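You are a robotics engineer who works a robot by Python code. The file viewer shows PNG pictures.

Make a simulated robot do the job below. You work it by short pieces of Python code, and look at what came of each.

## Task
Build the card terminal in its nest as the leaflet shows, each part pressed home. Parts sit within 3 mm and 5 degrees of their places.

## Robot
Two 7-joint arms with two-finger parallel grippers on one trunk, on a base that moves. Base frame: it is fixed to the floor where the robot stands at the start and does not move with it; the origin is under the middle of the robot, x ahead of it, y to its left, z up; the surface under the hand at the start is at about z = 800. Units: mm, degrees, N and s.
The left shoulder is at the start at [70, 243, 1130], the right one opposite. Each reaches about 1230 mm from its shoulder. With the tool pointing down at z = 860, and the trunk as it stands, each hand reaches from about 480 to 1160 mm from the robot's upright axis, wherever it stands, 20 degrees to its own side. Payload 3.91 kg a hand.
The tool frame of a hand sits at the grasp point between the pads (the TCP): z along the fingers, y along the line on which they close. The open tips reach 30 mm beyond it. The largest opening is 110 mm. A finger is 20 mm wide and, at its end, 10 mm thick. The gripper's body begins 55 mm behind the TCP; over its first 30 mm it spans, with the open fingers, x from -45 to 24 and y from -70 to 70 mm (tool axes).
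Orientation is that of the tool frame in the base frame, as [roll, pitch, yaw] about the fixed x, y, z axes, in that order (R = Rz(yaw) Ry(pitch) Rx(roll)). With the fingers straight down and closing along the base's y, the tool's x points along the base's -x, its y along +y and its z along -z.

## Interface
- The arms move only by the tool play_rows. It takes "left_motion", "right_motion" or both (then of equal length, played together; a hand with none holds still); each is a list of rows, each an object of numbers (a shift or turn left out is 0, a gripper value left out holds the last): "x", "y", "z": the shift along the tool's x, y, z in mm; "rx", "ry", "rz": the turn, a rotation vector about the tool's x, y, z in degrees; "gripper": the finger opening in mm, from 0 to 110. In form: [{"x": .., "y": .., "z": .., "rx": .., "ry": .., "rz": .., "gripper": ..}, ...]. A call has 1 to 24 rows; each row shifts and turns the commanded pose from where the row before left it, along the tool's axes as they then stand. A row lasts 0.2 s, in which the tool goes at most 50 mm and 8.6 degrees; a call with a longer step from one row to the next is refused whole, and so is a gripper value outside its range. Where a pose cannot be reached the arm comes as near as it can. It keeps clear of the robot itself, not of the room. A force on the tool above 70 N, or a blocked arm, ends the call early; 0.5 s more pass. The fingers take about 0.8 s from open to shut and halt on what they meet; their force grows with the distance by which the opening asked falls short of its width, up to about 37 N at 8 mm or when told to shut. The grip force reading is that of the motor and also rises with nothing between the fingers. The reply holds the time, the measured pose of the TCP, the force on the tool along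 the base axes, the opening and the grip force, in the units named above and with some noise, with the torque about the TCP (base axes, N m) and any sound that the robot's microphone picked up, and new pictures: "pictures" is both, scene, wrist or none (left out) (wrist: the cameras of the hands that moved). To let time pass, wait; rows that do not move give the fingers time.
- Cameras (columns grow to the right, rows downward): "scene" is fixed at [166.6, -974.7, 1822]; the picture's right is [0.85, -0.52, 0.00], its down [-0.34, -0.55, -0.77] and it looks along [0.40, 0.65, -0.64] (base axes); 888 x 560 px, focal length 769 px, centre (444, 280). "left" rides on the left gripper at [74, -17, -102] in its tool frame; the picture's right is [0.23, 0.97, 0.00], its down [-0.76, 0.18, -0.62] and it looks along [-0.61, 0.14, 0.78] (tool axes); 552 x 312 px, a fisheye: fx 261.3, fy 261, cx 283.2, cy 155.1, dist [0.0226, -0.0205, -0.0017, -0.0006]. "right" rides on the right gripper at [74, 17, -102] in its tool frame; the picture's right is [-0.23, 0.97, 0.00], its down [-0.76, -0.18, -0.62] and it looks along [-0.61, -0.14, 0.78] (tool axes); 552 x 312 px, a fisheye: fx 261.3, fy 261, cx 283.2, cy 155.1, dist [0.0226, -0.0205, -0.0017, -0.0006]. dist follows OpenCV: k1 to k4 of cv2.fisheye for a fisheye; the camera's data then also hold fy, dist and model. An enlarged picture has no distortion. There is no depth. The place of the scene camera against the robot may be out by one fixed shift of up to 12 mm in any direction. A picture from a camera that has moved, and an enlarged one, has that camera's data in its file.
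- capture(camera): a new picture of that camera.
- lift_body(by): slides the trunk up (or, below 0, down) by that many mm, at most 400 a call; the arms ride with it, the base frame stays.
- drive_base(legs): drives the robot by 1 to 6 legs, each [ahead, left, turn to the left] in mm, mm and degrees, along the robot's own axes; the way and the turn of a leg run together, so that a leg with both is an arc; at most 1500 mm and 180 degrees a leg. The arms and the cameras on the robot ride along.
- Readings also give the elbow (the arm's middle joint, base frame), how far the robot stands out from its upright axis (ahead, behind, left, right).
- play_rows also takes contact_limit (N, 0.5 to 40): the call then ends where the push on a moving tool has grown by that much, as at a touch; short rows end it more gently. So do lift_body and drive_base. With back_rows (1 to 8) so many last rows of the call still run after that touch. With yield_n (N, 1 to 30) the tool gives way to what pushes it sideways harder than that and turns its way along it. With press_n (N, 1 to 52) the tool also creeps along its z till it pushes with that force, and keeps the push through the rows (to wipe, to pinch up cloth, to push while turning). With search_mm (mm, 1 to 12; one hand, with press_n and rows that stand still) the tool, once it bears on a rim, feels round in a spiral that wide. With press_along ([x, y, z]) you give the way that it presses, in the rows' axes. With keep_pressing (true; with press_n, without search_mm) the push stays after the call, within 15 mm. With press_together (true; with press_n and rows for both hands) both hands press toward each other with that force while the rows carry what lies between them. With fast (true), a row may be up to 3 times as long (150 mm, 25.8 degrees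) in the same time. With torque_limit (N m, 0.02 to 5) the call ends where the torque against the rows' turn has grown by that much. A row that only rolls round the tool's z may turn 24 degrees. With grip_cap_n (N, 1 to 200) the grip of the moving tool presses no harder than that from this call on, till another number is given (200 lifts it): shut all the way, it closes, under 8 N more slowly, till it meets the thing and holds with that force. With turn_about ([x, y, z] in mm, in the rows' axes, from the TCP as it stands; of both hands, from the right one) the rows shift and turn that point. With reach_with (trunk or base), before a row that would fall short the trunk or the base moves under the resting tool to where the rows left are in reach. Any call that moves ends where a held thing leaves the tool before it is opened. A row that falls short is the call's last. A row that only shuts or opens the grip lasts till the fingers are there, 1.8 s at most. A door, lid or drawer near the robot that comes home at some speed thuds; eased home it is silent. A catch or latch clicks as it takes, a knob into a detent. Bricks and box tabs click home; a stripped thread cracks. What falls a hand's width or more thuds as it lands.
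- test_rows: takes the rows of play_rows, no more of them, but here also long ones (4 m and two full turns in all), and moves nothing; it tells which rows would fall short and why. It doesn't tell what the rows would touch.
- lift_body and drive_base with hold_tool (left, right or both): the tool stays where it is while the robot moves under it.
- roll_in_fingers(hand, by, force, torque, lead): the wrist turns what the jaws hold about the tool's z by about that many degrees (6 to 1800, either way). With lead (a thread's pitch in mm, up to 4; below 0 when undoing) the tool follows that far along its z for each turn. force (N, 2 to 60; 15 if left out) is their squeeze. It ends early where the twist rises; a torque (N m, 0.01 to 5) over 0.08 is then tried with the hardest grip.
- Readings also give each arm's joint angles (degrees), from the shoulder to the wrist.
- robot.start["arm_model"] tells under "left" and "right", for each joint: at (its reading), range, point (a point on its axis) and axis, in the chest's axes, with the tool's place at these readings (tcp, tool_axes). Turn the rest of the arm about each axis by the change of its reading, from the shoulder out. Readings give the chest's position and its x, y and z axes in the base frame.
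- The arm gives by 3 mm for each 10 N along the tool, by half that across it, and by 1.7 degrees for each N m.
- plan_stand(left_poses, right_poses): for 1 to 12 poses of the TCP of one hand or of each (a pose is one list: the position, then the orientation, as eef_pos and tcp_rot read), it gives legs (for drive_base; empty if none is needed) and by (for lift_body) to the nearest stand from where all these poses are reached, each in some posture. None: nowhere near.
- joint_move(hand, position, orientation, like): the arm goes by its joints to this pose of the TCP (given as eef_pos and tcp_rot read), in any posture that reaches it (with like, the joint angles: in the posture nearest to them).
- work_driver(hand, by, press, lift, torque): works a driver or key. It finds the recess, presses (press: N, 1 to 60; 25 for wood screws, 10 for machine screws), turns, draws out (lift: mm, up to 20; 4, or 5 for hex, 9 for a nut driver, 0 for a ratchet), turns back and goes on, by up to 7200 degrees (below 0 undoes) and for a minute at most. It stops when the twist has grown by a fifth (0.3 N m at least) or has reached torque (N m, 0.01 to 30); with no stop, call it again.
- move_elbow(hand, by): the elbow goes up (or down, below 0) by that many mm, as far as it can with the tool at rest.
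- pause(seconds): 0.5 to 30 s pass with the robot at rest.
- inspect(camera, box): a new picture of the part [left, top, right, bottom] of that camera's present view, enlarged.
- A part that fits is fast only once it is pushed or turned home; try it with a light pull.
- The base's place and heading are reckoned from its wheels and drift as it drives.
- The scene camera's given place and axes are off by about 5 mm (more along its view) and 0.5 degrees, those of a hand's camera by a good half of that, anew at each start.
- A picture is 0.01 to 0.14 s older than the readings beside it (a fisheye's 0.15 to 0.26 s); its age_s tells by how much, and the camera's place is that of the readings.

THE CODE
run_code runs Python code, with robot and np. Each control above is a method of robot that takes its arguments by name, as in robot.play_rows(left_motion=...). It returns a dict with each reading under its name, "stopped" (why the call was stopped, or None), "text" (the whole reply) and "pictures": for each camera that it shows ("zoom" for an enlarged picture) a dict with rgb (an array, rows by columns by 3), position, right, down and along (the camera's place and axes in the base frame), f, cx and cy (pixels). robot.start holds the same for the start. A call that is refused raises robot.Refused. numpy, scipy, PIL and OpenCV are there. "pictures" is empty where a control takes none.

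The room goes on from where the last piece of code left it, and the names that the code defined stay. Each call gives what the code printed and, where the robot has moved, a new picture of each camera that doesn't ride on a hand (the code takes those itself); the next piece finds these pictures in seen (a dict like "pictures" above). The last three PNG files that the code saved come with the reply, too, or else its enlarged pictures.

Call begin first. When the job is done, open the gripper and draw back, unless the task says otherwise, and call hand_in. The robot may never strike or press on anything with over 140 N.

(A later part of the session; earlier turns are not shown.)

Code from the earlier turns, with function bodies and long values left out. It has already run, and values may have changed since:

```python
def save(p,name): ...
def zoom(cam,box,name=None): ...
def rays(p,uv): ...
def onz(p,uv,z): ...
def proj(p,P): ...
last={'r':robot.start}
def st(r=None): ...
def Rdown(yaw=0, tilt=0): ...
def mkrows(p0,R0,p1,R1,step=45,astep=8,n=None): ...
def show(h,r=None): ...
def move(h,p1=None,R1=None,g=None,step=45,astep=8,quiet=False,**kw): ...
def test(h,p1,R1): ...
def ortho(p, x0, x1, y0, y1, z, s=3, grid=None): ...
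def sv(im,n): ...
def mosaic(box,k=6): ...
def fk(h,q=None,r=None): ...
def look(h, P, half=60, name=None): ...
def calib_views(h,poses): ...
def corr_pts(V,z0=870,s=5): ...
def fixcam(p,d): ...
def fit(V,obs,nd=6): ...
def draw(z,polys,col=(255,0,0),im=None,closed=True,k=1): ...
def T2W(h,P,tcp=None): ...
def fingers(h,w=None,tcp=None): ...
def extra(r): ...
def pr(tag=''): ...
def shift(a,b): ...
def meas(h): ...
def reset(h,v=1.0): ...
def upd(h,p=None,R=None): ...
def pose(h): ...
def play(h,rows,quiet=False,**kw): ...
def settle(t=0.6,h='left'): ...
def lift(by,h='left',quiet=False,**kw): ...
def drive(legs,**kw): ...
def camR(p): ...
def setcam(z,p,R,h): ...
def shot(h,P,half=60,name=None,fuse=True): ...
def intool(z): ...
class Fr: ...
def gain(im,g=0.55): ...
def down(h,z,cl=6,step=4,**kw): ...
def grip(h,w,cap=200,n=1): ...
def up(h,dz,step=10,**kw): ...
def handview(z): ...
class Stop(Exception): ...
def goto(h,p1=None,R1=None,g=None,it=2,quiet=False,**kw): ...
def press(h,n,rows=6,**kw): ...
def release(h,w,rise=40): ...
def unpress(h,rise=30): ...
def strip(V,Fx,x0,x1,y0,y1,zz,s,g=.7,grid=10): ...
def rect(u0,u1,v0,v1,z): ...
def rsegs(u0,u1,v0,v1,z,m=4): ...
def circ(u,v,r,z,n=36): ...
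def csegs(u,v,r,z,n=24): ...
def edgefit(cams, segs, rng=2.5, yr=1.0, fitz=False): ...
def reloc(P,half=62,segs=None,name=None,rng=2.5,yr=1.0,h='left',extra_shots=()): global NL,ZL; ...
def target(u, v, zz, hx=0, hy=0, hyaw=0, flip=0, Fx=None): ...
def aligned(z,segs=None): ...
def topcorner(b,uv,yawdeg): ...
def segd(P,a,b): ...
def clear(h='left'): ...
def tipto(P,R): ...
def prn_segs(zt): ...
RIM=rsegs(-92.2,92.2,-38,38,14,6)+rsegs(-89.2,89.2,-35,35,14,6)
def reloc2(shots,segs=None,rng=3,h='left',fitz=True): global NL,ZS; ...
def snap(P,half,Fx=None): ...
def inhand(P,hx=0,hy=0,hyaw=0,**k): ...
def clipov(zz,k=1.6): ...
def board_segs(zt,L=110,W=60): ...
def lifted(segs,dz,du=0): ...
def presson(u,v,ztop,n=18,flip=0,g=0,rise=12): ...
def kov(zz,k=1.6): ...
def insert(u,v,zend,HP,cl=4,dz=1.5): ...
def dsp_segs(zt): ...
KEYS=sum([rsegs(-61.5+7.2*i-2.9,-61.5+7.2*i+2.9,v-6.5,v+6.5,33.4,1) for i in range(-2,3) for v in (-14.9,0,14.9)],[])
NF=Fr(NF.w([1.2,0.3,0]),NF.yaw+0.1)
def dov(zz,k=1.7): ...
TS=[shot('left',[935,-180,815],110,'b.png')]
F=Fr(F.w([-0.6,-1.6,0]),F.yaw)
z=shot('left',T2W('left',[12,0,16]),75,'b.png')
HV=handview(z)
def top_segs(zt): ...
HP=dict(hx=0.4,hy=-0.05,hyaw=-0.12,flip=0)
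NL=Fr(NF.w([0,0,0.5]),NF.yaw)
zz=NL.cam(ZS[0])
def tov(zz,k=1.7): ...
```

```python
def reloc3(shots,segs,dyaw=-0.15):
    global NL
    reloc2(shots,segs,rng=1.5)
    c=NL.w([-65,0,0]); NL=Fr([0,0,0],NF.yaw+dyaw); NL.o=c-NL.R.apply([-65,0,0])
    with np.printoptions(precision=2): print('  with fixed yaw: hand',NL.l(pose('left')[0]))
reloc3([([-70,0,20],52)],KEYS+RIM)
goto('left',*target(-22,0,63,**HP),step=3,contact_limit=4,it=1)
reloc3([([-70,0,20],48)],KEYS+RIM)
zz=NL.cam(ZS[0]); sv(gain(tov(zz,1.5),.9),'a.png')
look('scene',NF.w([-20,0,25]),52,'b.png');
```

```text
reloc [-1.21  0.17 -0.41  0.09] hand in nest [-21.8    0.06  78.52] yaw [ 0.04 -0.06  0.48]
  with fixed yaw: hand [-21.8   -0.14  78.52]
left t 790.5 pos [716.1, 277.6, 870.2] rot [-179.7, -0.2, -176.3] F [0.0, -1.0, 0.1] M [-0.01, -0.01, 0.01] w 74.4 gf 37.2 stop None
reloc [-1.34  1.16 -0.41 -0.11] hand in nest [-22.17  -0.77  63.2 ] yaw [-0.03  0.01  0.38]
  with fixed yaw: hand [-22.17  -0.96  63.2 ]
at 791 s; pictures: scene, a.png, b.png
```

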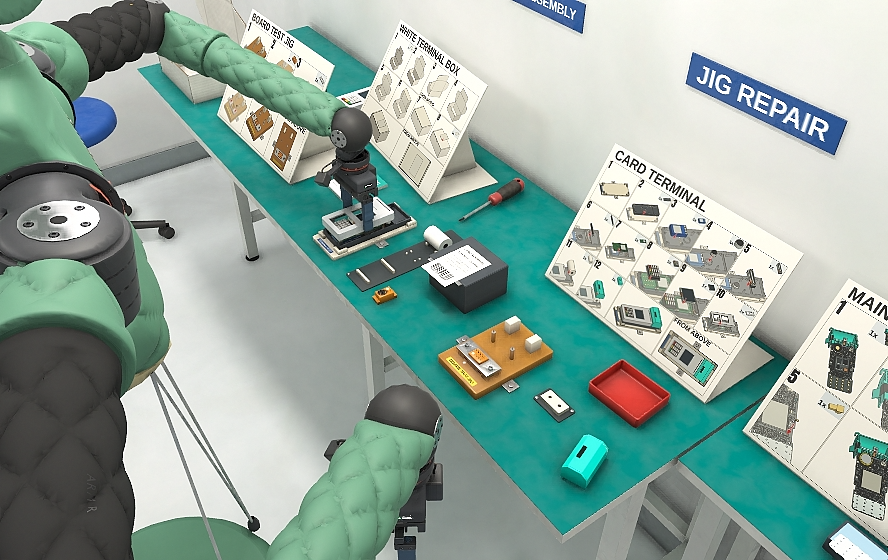

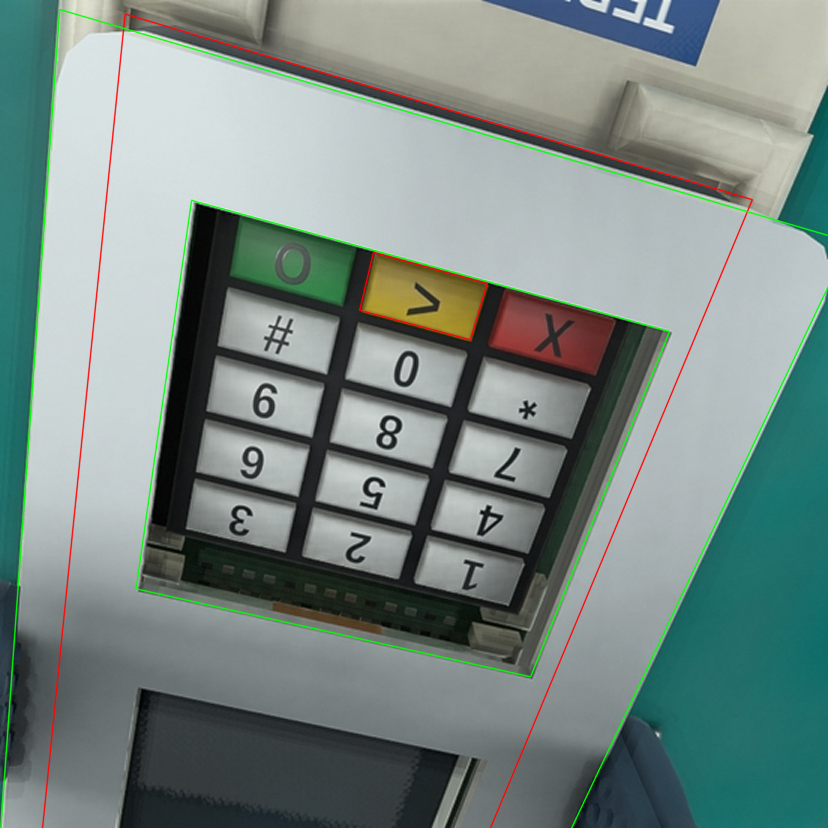

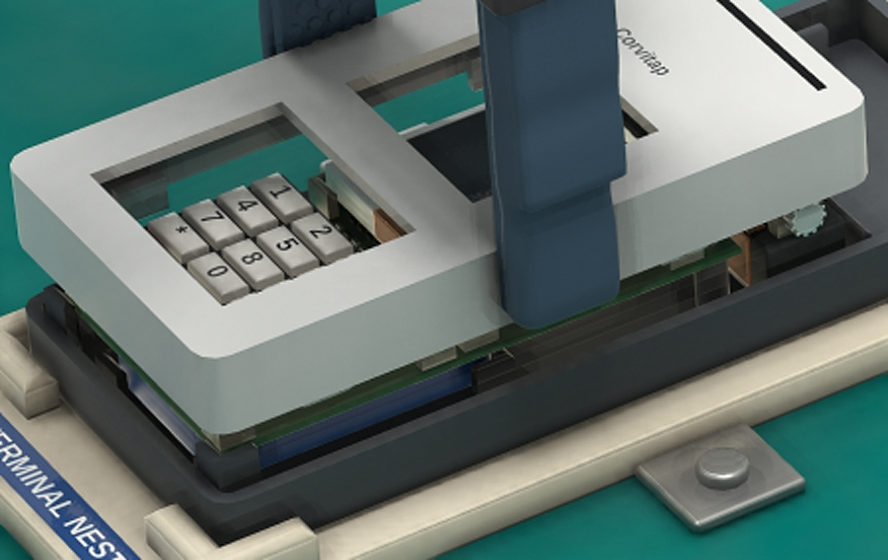

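```python
insert(-22,-0.15,42,HP,cl=5,dz=3)
reloc3([([-70,0,20],48)],KEYS)
zz=NL.cam(ZS[0]); sv(gain(tov(zz,1.3),.9),'a.png')
look('scene',NF.w([-20,0,25]),52,'b.png');
```

```text
> heard: snap
   > stopped in row 14 (left hand): the force on the tool changed by as much as was asked; the commanded pose now lies on the row's line, as far along as the tool got
left t 794.5 pos [715.5, 278.2, 856.8] rot [-179.7, 0.0, -176.1] F [1.2, -3.5, 0.3] M [-0.07, -0.04, 0.01] w 74.4 gf 36.8 stop stopped in row 14 (left hand): the force on the tool changed by as much as was asked; the commanded pose now lies on the row's line, as far along as the tool got
left t 794.5 pos [715.5, 278.2, 856.8] rot [-179.7, 0.0, -176.1] F [1.2, -3.5, 0.3] M [-0.07, -0.04, 0.01] w 74.4 gf 36.8 stop stopped in row 14 (left hand): the force on the tool changed by as much as was asked; the commanded pose now lies on the row's line, as far along as the tool got
nest [-21.3  -1.1  48.9]
reloc [-0.58  1.09 -0.09  2.11] hand in nest [-22.11  -0.71  46.69] yaw [-0.3  -0.    0.24]
  with fixed yaw: hand [-22.11  -0.66  46.69]
at 795 s; pictures: scene, a.png, b.png
```

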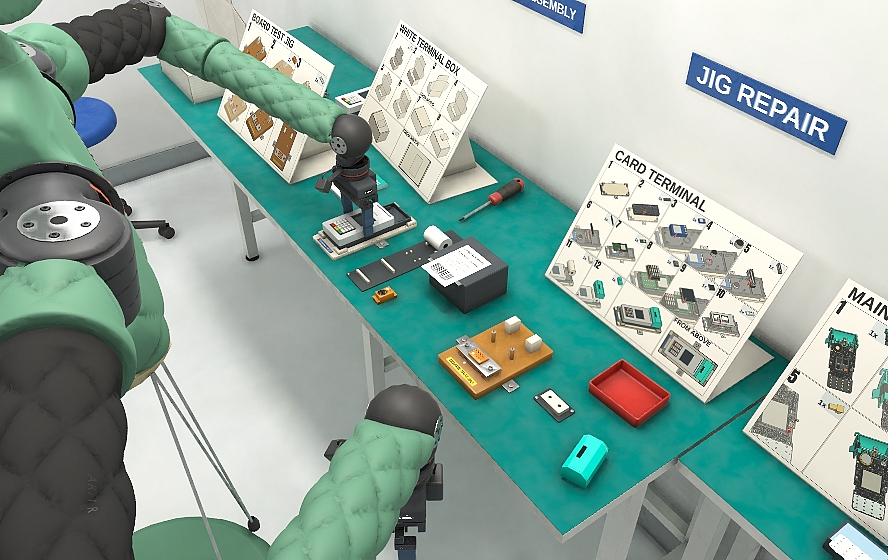

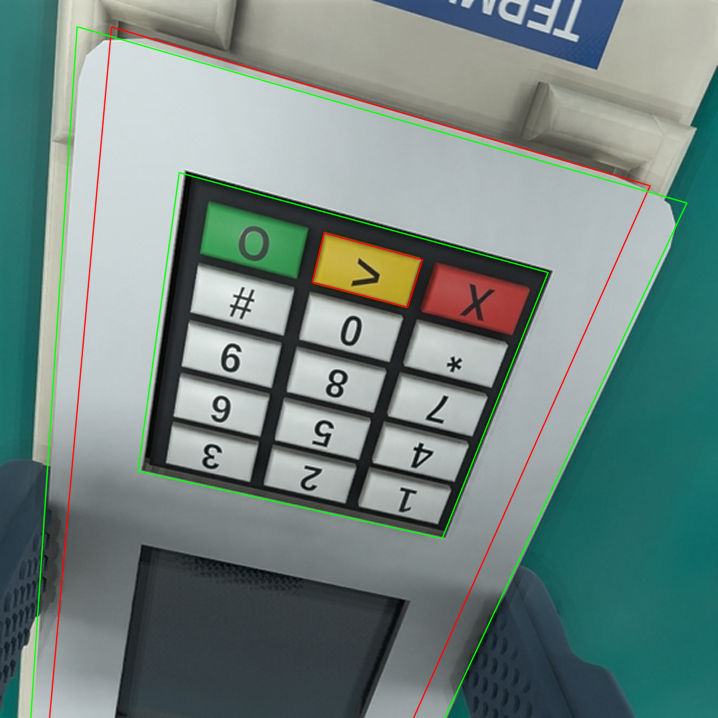

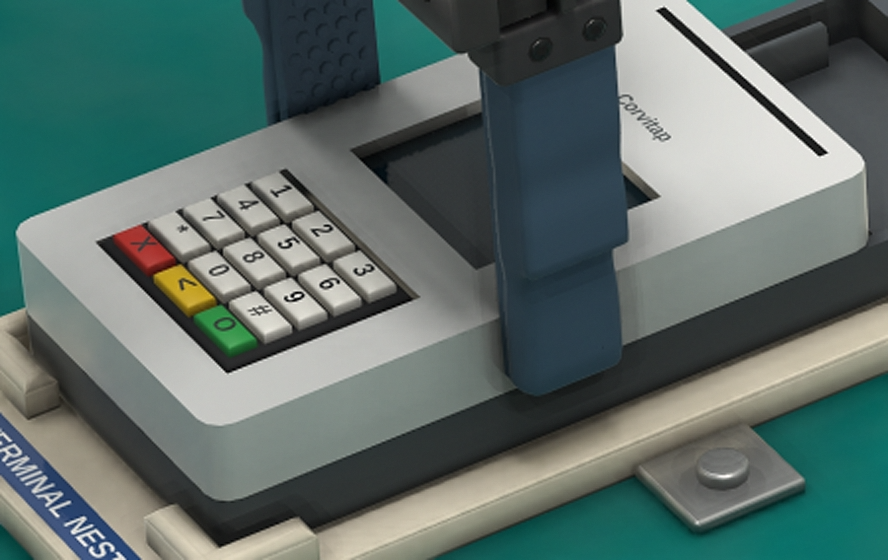

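```python
press('left',22,rows=9)
release('left',88,40)
goto('left',NF.w([70,0,100]),Rdown(3.7),g=110,it=1)
TOP=lifted(top_segs(31.3),0,-22)
z=shot('left',NF.w([50,0,20]),60); 
with np.printoptions(precision=2): print('top',edgefit([NF.cam(z)],TOP,fitz=True),'rim',edgefit([NF.cam(z)],RIM,fitz=True))
sv(np.hstack([gain(ortho(NF.cam(z),0,110,-50,50,zz,6,10),.7) for zz in (14,31.3)]),'c.png')
goto('left',[850,155,920],Rdown(3.7),it=1)
PL=[shot('left',[842,152,820],55,'b.png')]
sv(ortho(PL[0],790,900,95,210,821,7,10),'a.png')
```

```text
left t 796.5 pos [715.5, 278.1, 856.5] rot [-179.6, 0.0, -176.1] F [-2.7, -2.4, 20.3] M [0.07, 0.08, 0.05] w 74.4 gf 36.7 stop None
   nest [-22.7   0.3  48.5]
  ease [-1.0, -2.8, 12.0] [715.5, 278.2, 856.6]
  ease [0.8, -4.0, 4.3] [715.5, 278.2, 856.6]
  ease [-0.2, -5.4, 2.9] [715.5, 278.3, 856.7]
  ease [1.1, -3.9, -0.6] [715.4, 278.3, 856.8]
left t 801.1 pos [715.5, 277.7, 856.7] rot [-179.8, 0.0, -176.1] F [0.3, 0.0, 0.1] M [-0.01, -0.03, 0.02] w 88.0 gf 0.0 stop None
left t 803.7 pos [714.5, 279.4, 895.0] rot [-179.8, 0.0, -176.1] F [0.1, -0.6, 0.3] M [0.0, -0.03, 0.02] w 88.0 gf 0.1 stop None
left t 805.2 pos [809.2, 284.9, 906.8] rot [-179.9, -0.1, -176.2] F [0.3, 0.3, 0.8] M [0.02, -0.01, -0.01] w 110.0 gf 0.1 stop None
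top [-0.8   0.23 -0.02  0.8 ] rim [-0.39 -1.87 -0.68  0.28]
left t 806.9 pos [850.3, 154.9, 917.9] rot [-179.9, -0.1, -176.2] F [0.5, -0.6, -0.1] M [-0.01, 0.0, 0.04] w 110.0 gf 0.0 stop None
at 807 s; pictures: scene, c.png, b.png, a.png
```

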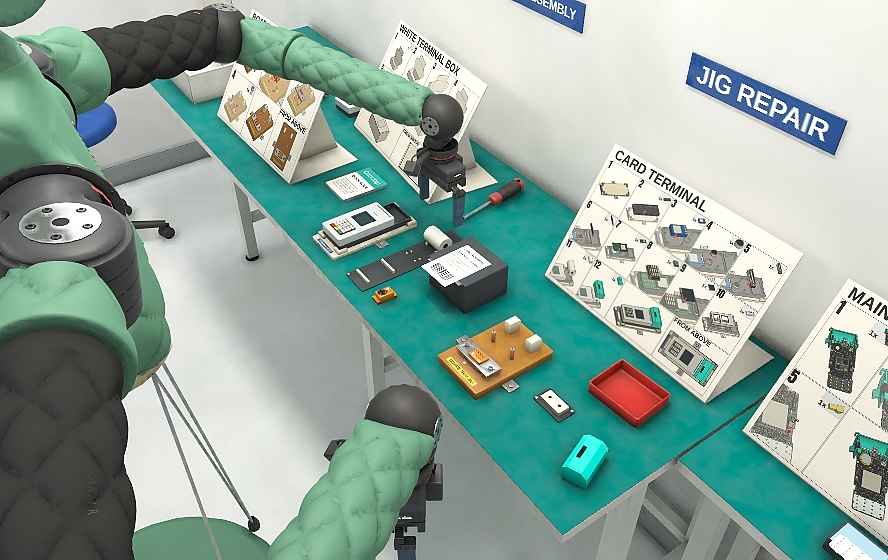

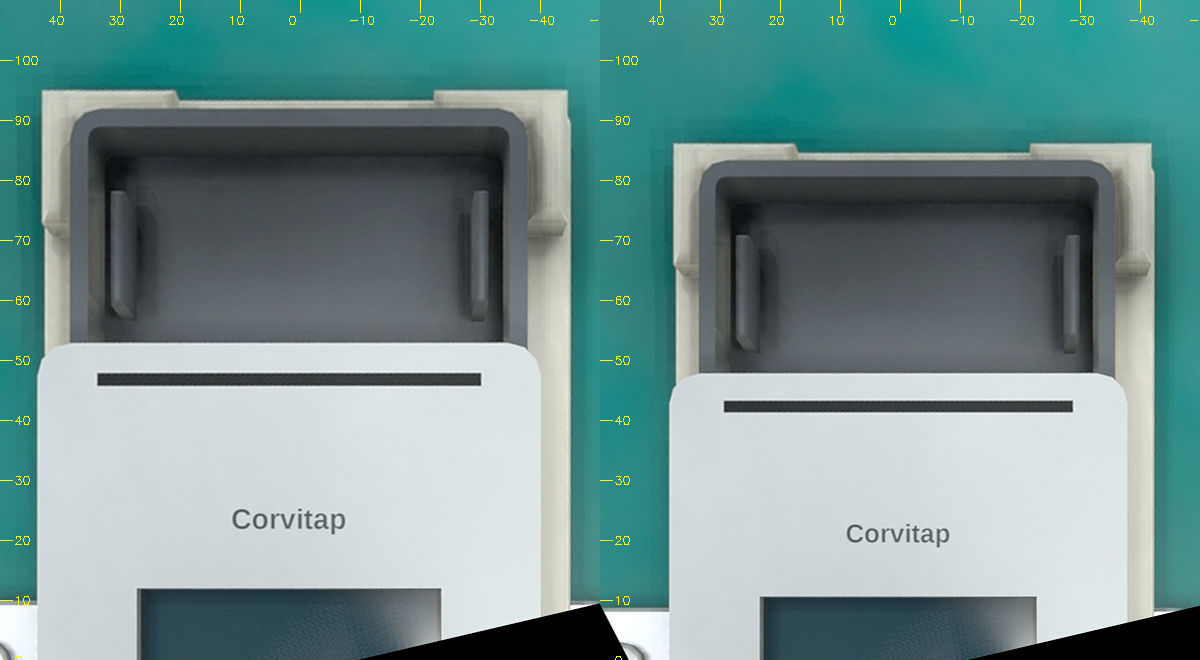

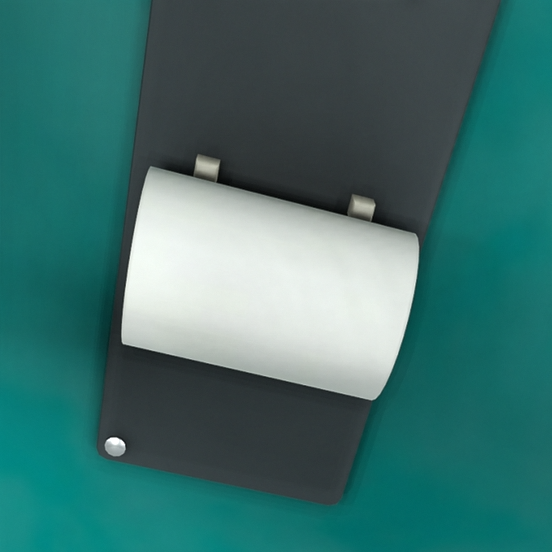

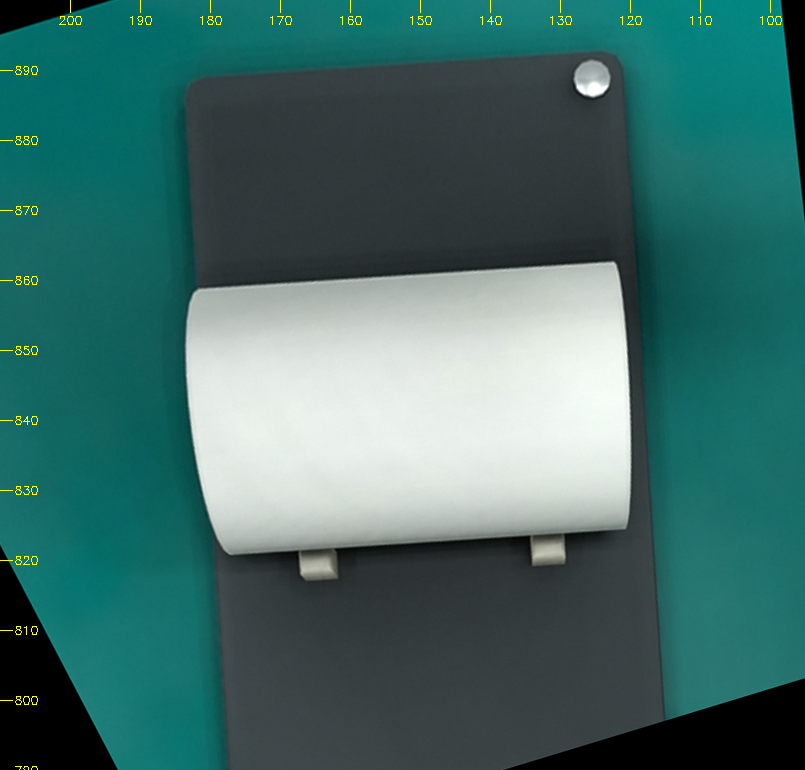

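```python
F=Fr([841.3,150.6,800],3.6)
goto('left',F.w([0,0,82]),Rdown(3.6),g=74)
PL.append(shot('left',F.w([0,0,21]),48))
a=strip(PL,F,-32,32,-42,42,21,7,1,5)
goto('left',F.w([0,0,47]),Rdown(3.6),step=3,contact_limit=4,it=1)
grip('left',0)
up('left',30,step=4)
z=shot('left',T2W('left',[0,0,22]),48,'b.png')
HV=handview(z)
sv(np.hstack([a,ortho(HV,-32,32,-42,42,4,7,5)]),'a.png')
look('scene',T2W('left',[0,0,26]),35,'c.png');
```

```text
left t 808.2 pos [841.7, 150.3, 880.9] rot [179.7, 0.1, -176.7] F [-1.0, 0.1, 0.7] M [0.02, -0.02, 0.0] w 73.7 gf 0.0 stop None
left t 811.6 pos [839.1, 151.5, 848.2] rot [179.7, 0.1, -176.7] F [0.1, 0.9, -0.1] M [0.02, -0.01, 0.0] w 73.7 gf 0.1 stop None
left t 813.4 pos [838.8, 151.1, 847.9] rot [-179.9, 0.1, -176.7] F [0.8, -0.1, 0.8] M [-0.01, -0.03, 0.0] w 56.1 gf 37.2 stop None
left t 815.8 pos [840.0, 150.5, 876.8] rot [-179.9, 0.1, -176.7] F [0.9, 0.8, -1.1] M [0.02, 0.01, 0.0] w 56.1 gf 37.2 stop None
at 816 s; pictures: scene, b.png, a.png, c.png
```

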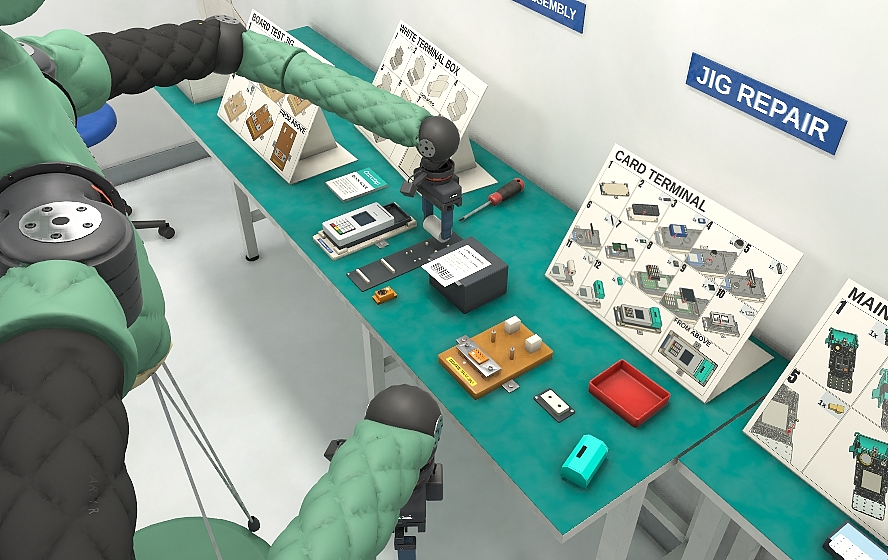

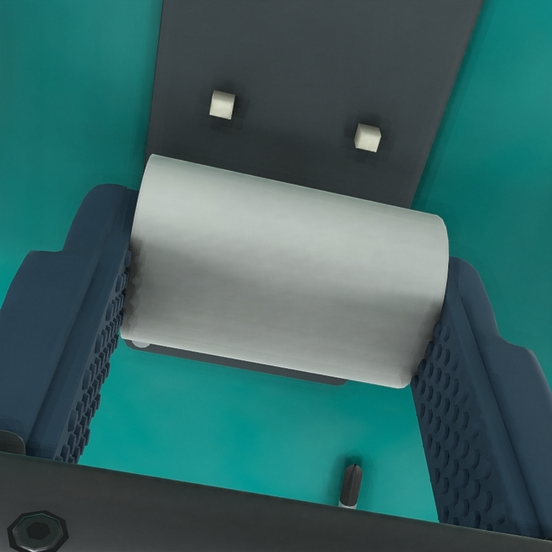

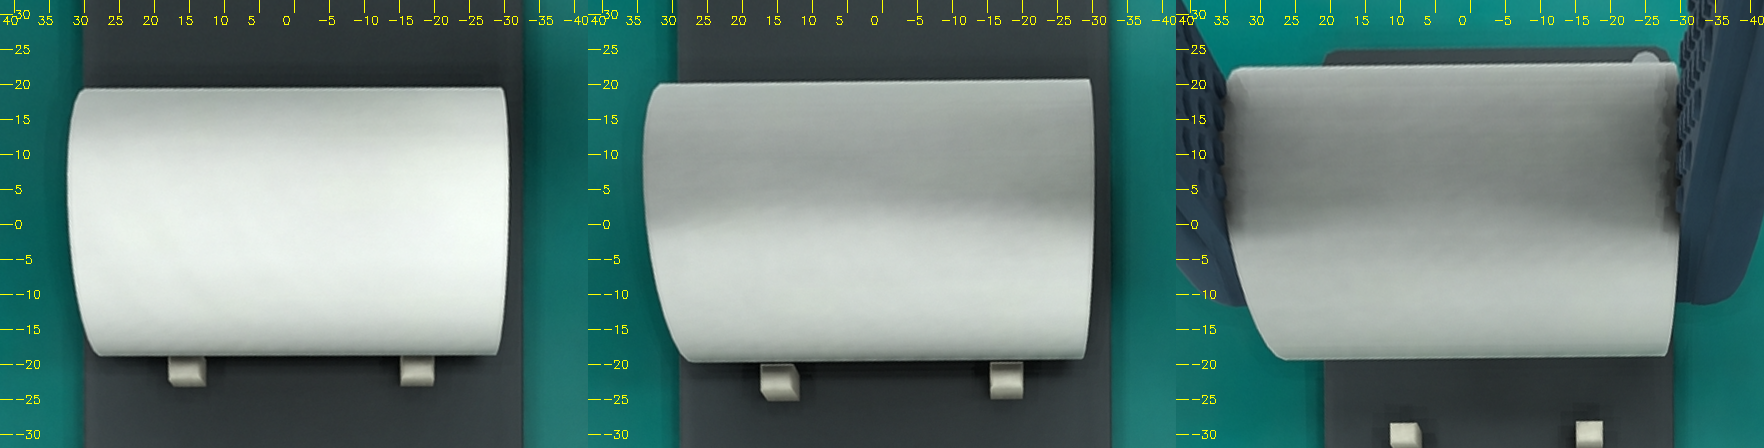

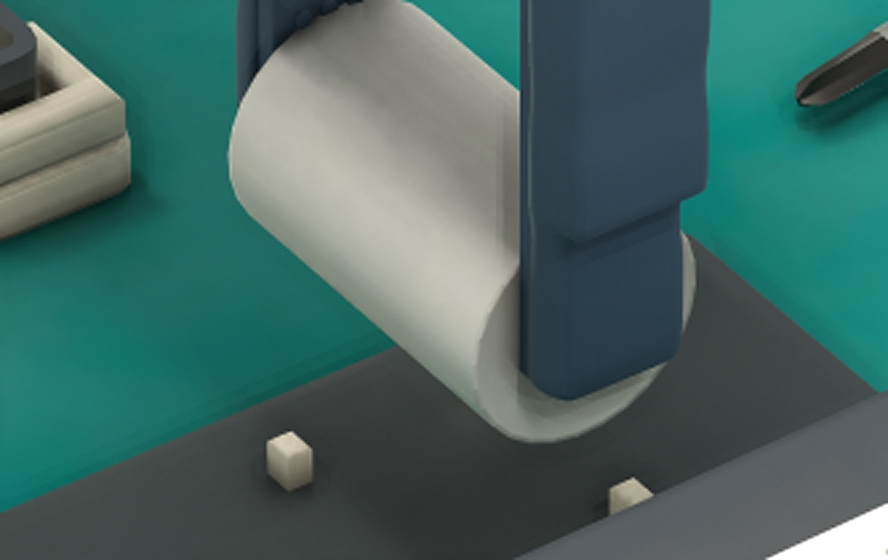

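```python
HP=dict(hx=0.6,hy=0.3,hyaw=0.6,flip=0)
goto('left',[835,155,915],step=8,it=1)
NL=Fr(NF.w([-0.5,0.3,0.6]),NF.yaw)
goto('left',*target(70,0,102,**HP),step=10,it=1)
goto('left',*target(70,0,72,**HP),step=5)
SLOT=rsegs(41.3,43.3,-29,29,31.3,0.3)
MT_=TOP+SLOT
reloc2([([20,0,30],50)],MT_,rng=2)
sv(gain(draw(NL.cam(ZS[0]),[rect(-92.3,48.3,-38,38,31.3),rect(-28.3,11.1,-22.9,22.9,31.3),rect(-92.2,92.2,-38,38,14)],k=1.4),.9),'c.png')
goto('left',*target(70,0,64,**HP),step=2,it=1,contact_limit=4)
reloc2([([20,0,30],50)],MT_,rng=2)
insert(70,0,43,HP,cl=4)
z=shot('left',NF.w([60,0,20]),50,'a.png')
look('scene',NF.w([65,0,22]),35,'b.png');
```

```text
left t 817.7 pos [834.2, 155.4, 916.3] rot [-179.9, 0.1, -176.7] F [0.3, 0.8, -0.5] M [0.02, -0.01, 0.01] w 56.1 gf 37.4 stop None
left t 821.4 pos [806.5, 283.0, 911.6] rot [-179.9, 0.1, -176.7] F [0.1, 1.1, 0.2] M [0.04, 0.0, 0.02] w 56.1 gf 36.8 stop None
left t 824.8 pos [806.1, 283.4, 881.4] rot [-179.9, 0.1, -176.7] F [0.5, 0.8, -0.6] M [-0.01, -0.02, 0.0] w 56.1 gf 37.0 stop None
reloc [ 0.58  0.6  -0.18  0.1 ] hand in nest [68.37 -0.46 72.8 ] yaw [ 0.   -0.01 -0.39]
left t 826.8 pos [807.2, 282.1, 872.3] rot [-179.9, 0.1, -176.7] F [-0.2, 1.1, -0.3] M [-0.01, 0.0, 0.02] w 56.1 gf 36.7 stop None
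reloc [ 0.93  1.85 -0.46  0.17] hand in nest [69.01 -1.31 63.92] yaw [-0.   -0.   -0.29]
   > stopped in row 17 (left hand): the force on the tool changed by as much as was asked; the commanded pose now lies on the row's line, as far along as the tool got
left t 831.3 pos [807.2, 283.6, 855.7] rot [-180.0, -0.1, -177.1] F [-0.7, 0.0, 0.3] M [0.01, 0.0, -0.03] w 56.1 gf 37.1 stop stopped in row 17 (left hand): the force on the tool changed by as much as was asked; the commanded pose now lies on the row's line, as far along as the tool got
left t 831.3 pos [807.2, 283.6, 855.7] rot [-180.0, -0.1, -177.1] F [-0.7, 0.0, 0.3] M [0.01, 0.0, -0.03] w 56.1 gf 37.1 stop stopped in row 17 (left hand): the force on the tool changed by as much as was asked; the commanded pose now lies on the row's line, as far along as the tool got
nest [68.3 -1.5 47.5]
at 831 s; pictures: scene, c.png, a.png, b.png
```

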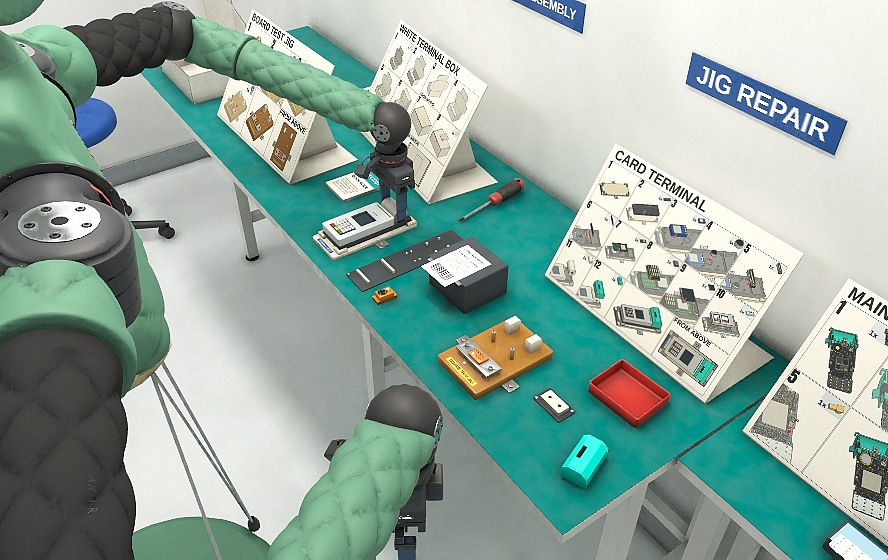

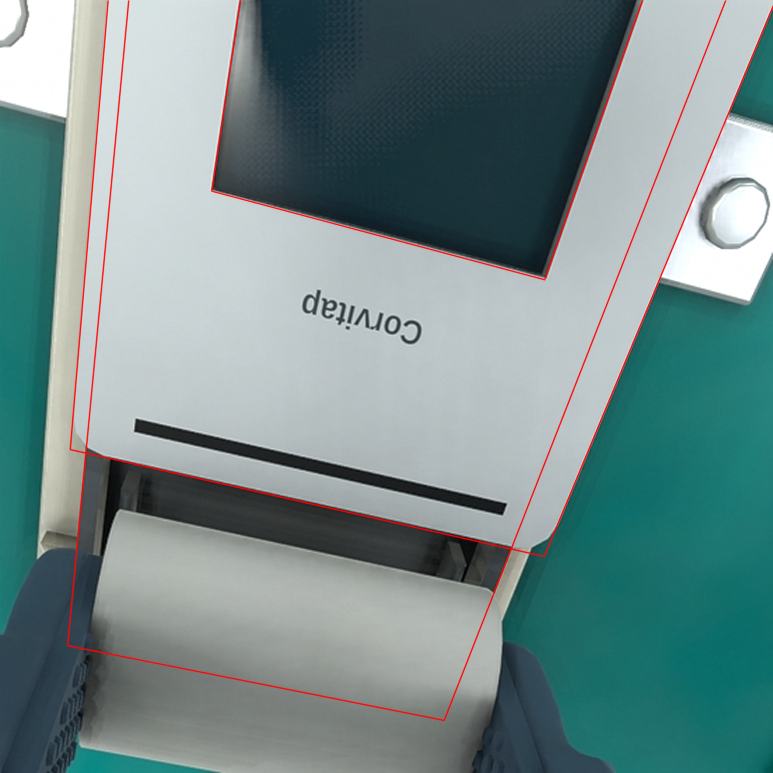

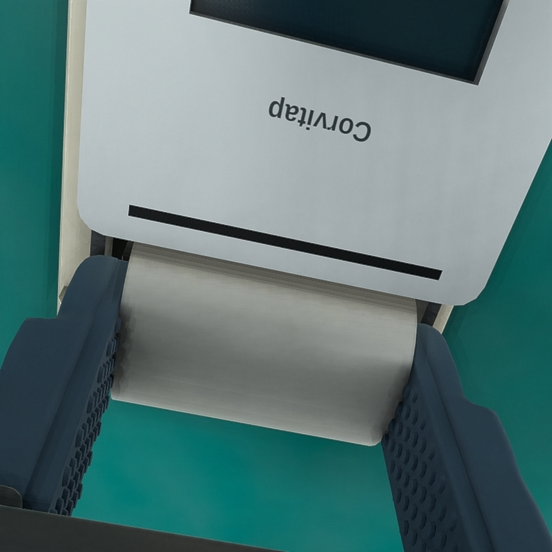

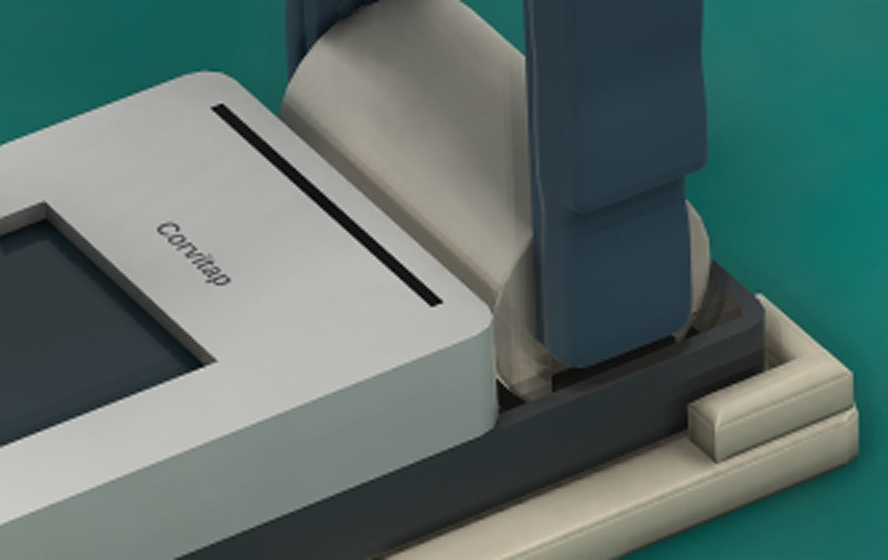

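```python
press('left',12,rows=7)
release('left',68,40)
goto('left',NF.w([105,0,100]),Rdown(3.7),g=100,it=1); clear()
reloc2([([35,0,30],55)],MT_,rng=2)
zz=snap([65,0,21],48)
def rollpos(zz,img=None):
    print('cam',zz['position'])
rollpos(zz)
sv(np.hstack([gain(ortho(zz,35,105,-45,45,h_,9,5),.9) for h_ in (21,)]),'a.png')
look('scene',NF.w([65,0,22]),35,'b.png');
```

```text
left t 833.0 pos [807.3, 283.4, 855.5] rot [-180.0, 0.0, -177.1] F [-0.3, 0.5, 12.3] M [0.0, 0.01, 0.04] w 56.1 gf 36.8 stop None
   nest [69.3 -0.4 47.5]
  ease [1.3, -0.9, 6.0] [807.2, 283.4, 855.6]
  ease [0.5, 0.6, 1.0] [807.0, 283.4, 855.7]
left t 835.4 pos [806.8, 283.9, 855.6] rot [179.9, -0.2, -177.2] F [0.3, -0.4, 0.2] M [-0.01, -0.01, 0.03] w 67.7 gf 0.1 stop None
left t 838.0 pos [807.5, 283.7, 895.2] rot [179.9, -0.2, -177.2] F [0.7, -0.5, 0.6] M [0.01, 0.01, 0.0] w 67.7 gf 0.1 stop None
left t 839.6 pos [843.2, 286.6, 907.1] rot [-179.7, 0.5, -176.4] F [0.0, 0.1, -0.1] M [0.05, -0.04, -0.02] w 99.7 gf 0.0 stop None
elbow [ 498.5  643.  1202.3] q [72.7, 51.7, -89.2, 101.0, 76.4, -78.8, 54.6] axis distances (upper,fore,hand,cam) {'BJ': (341, 191, 273, 291), 'WT': (575, 212, 117, 233), 'CT': (922, 425, 377, 425)}
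reloc [-0.96  0.72  0.24  1.65] hand in nest [106.11  -0.81  97.83] yaw [-0.14 -0.25 -0.34]
cam [ 31.4 -15.8 203.1]
at 840 s; pictures: scene, a.png, b.png
```

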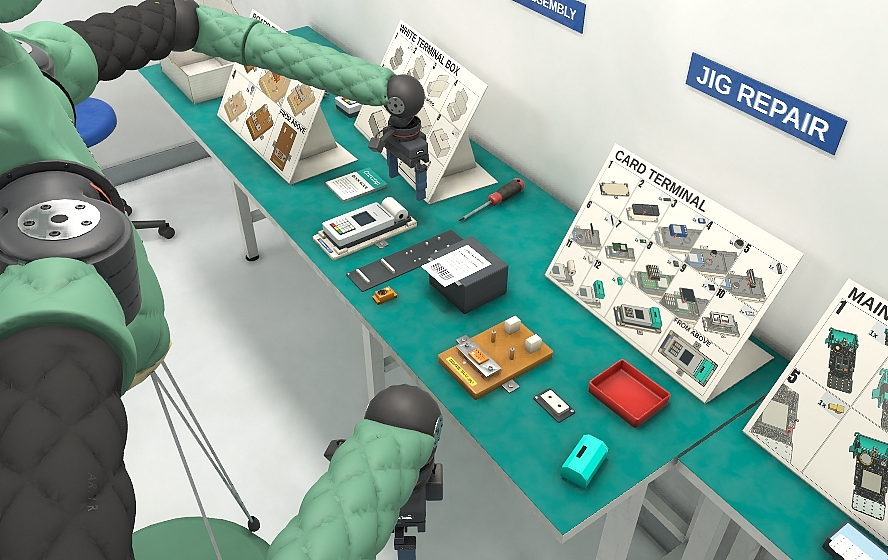

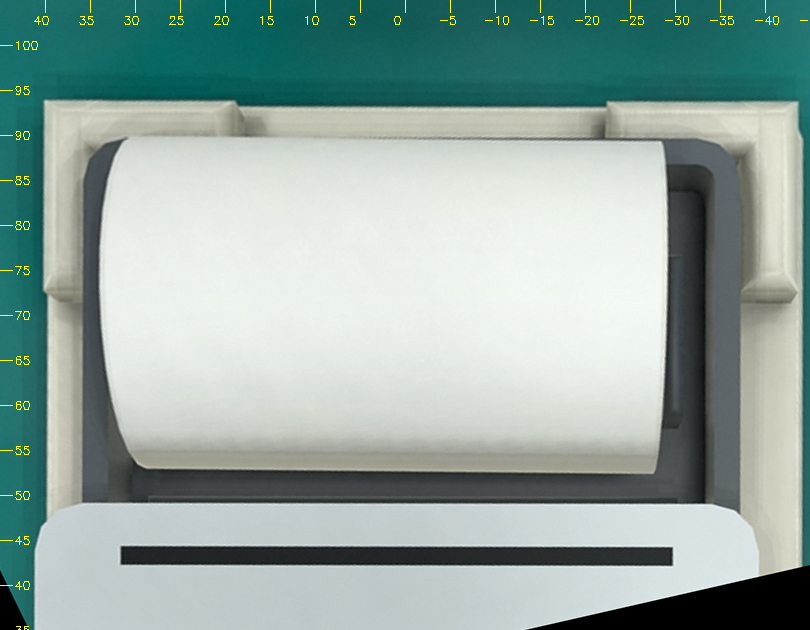

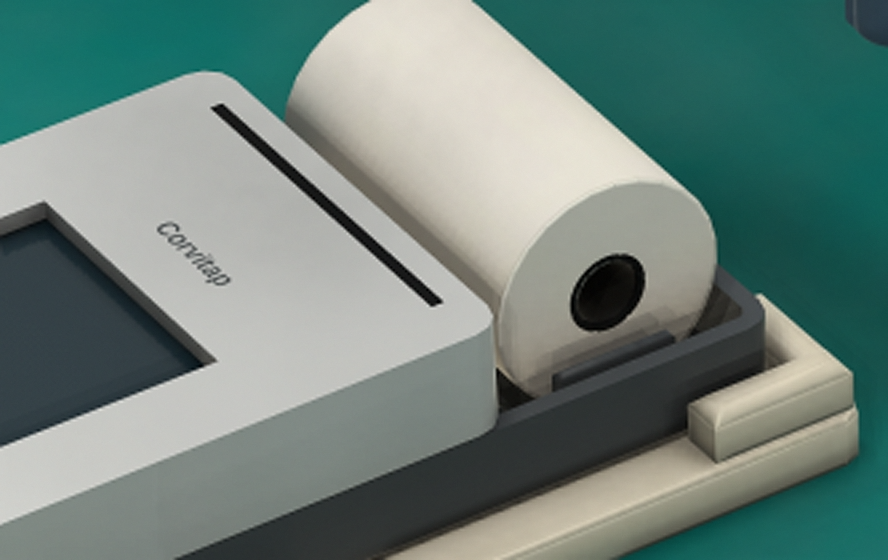

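```python
goto('left',[780,100,1000],Rdown(-20),it=1)
z=look('scene',[752,-445,815],45,'a.png')
for yw in (30,-60,-150): test('left',[750,-448,840],Rdown(yw))
print(last['r']['robot x, y, heading'],last['r']['right_eef_pos'],last['r']['right_elbow'],last['r']['stands out'])
```

```text
left t 841.6 pos [779.7, 98.8, 1000.2] rot [180.0, 0.1, 159.9] F [0.5, 0.0, 0.1] M [0.01, 0.01, -0.01] w 99.7 gf 0.0 stop None
every row is in reach
every row is in reach
every row is in reach
[74.5, 4.7, -0.6] [414.4, -480.6, 950.9] [36.2, -766.4, 1307.1] [757.0, 270.0, 637.0, 866.0]
at 842 s; pictures: scene, a.png
```

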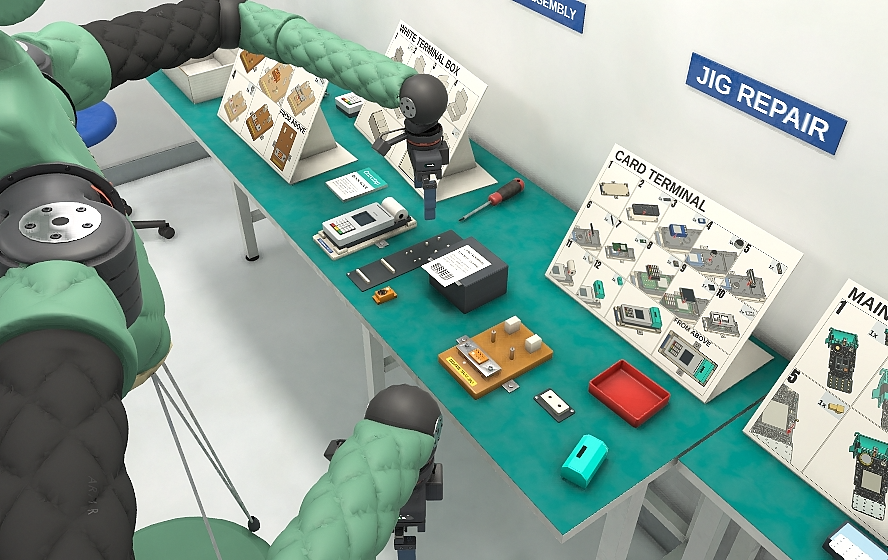

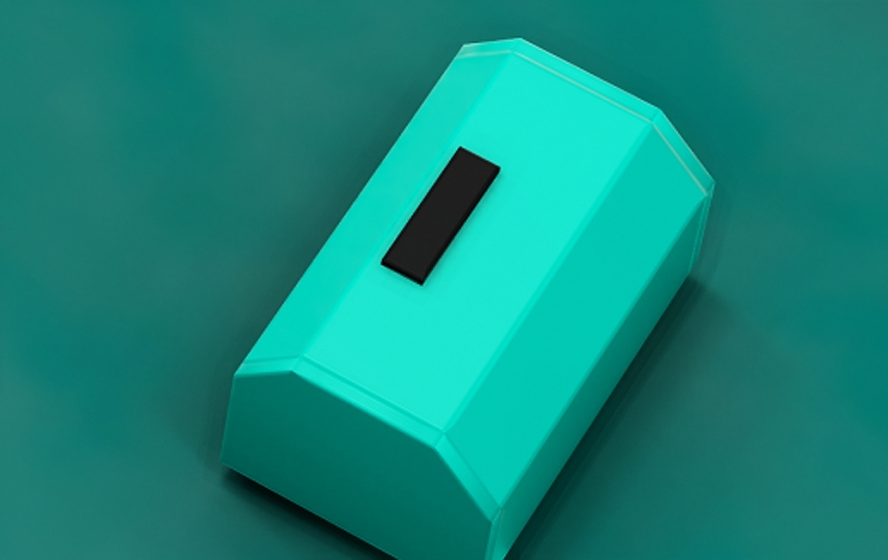

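```python
goto('left',[760,-250,980],Rdown(-62),g=100,it=1)
goto('left',[750,-448,930],Rdown(-62)); clear()
CV=[shot('left',[750,-448,820],65,'b.png')]
F=Fr([750,-448,800],-62)
sv(np.hstack([ortho(F.cam(CV[0]),-50,50,-60,60,zz,6,10) for zz in (20,32)]),'a.png')
```

```text
left t 844.7 pos [760.4, -249.2, 979.1] rot [179.8, 0.0, 117.8] F [-0.7, 0.8, 0.6] M [-0.03, 0.05, 0.01] w 99.7 gf 0.0 stop None
left t 847.5 pos [749.7, -448.8, 930.4] rot [-179.9, 0.2, 118.3] F [-0.2, -0.1, -0.2] M [0.0, 0.01, 0.01] w 99.7 gf 0.1 stop None
elbow [ 635.7   46.5 1180.4] q [75.7, -17.4, -93.1, 62.9, 77.0, -84.3, 19.9] axis distances (upper,fore,hand,cam) {'BJ': (558, 558, 1000, 950), 'WT': (501, 501, 781, 757), 'CT': (499, 381, 292, 381)}
at 848 s; pictures: scene, b.png, a.png
```

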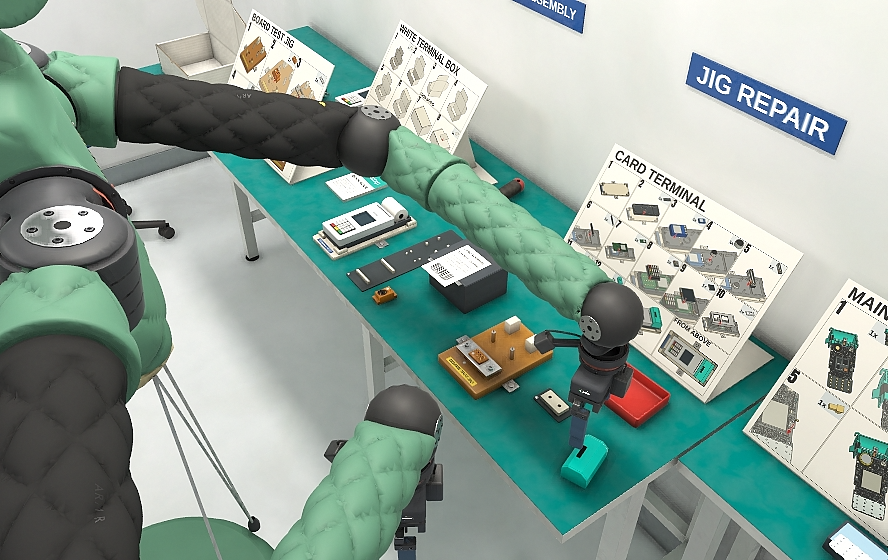

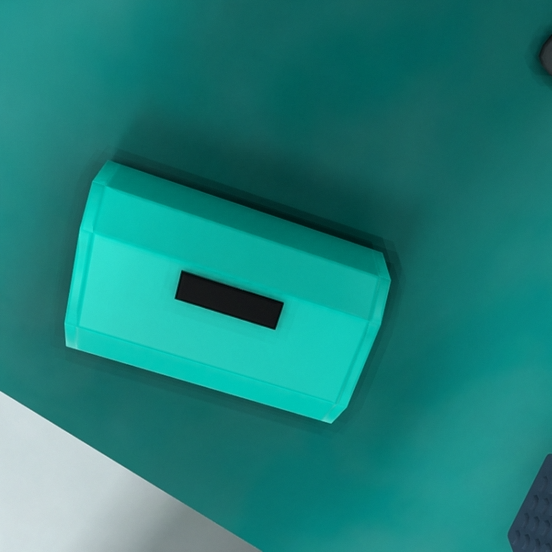

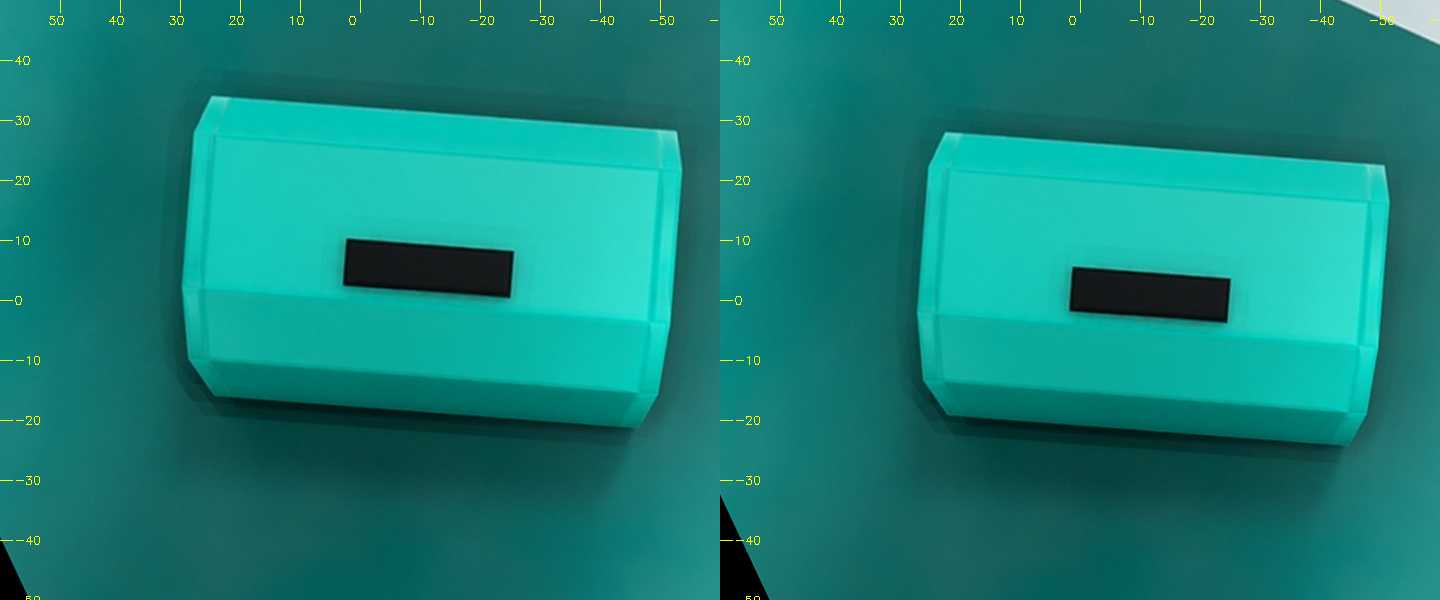

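```python
F=Fr(F.w([7.3,-12.3,0]),-66.2)
goto('left',F.w([0,0,85]),Rdown(F.yaw),g=92)
CV.append(shot('left',F.w([0,0,22]),52,'b.png'))
sv(np.vstack([strip(CV,F,-34,34,-46,46,zz,8,1,5) for zz in (24,34)]),'a.png')
```

```text
left t 849.0 pos [742.3, -459.9, 885.8] rot [-180.0, -0.3, 113.6] F [-0.8, -0.5, -0.1] M [0.01, 0.02, 0.02] w 92.0 gf 0.0 stop None
at 849 s; pictures: scene, b.png, a.png
```

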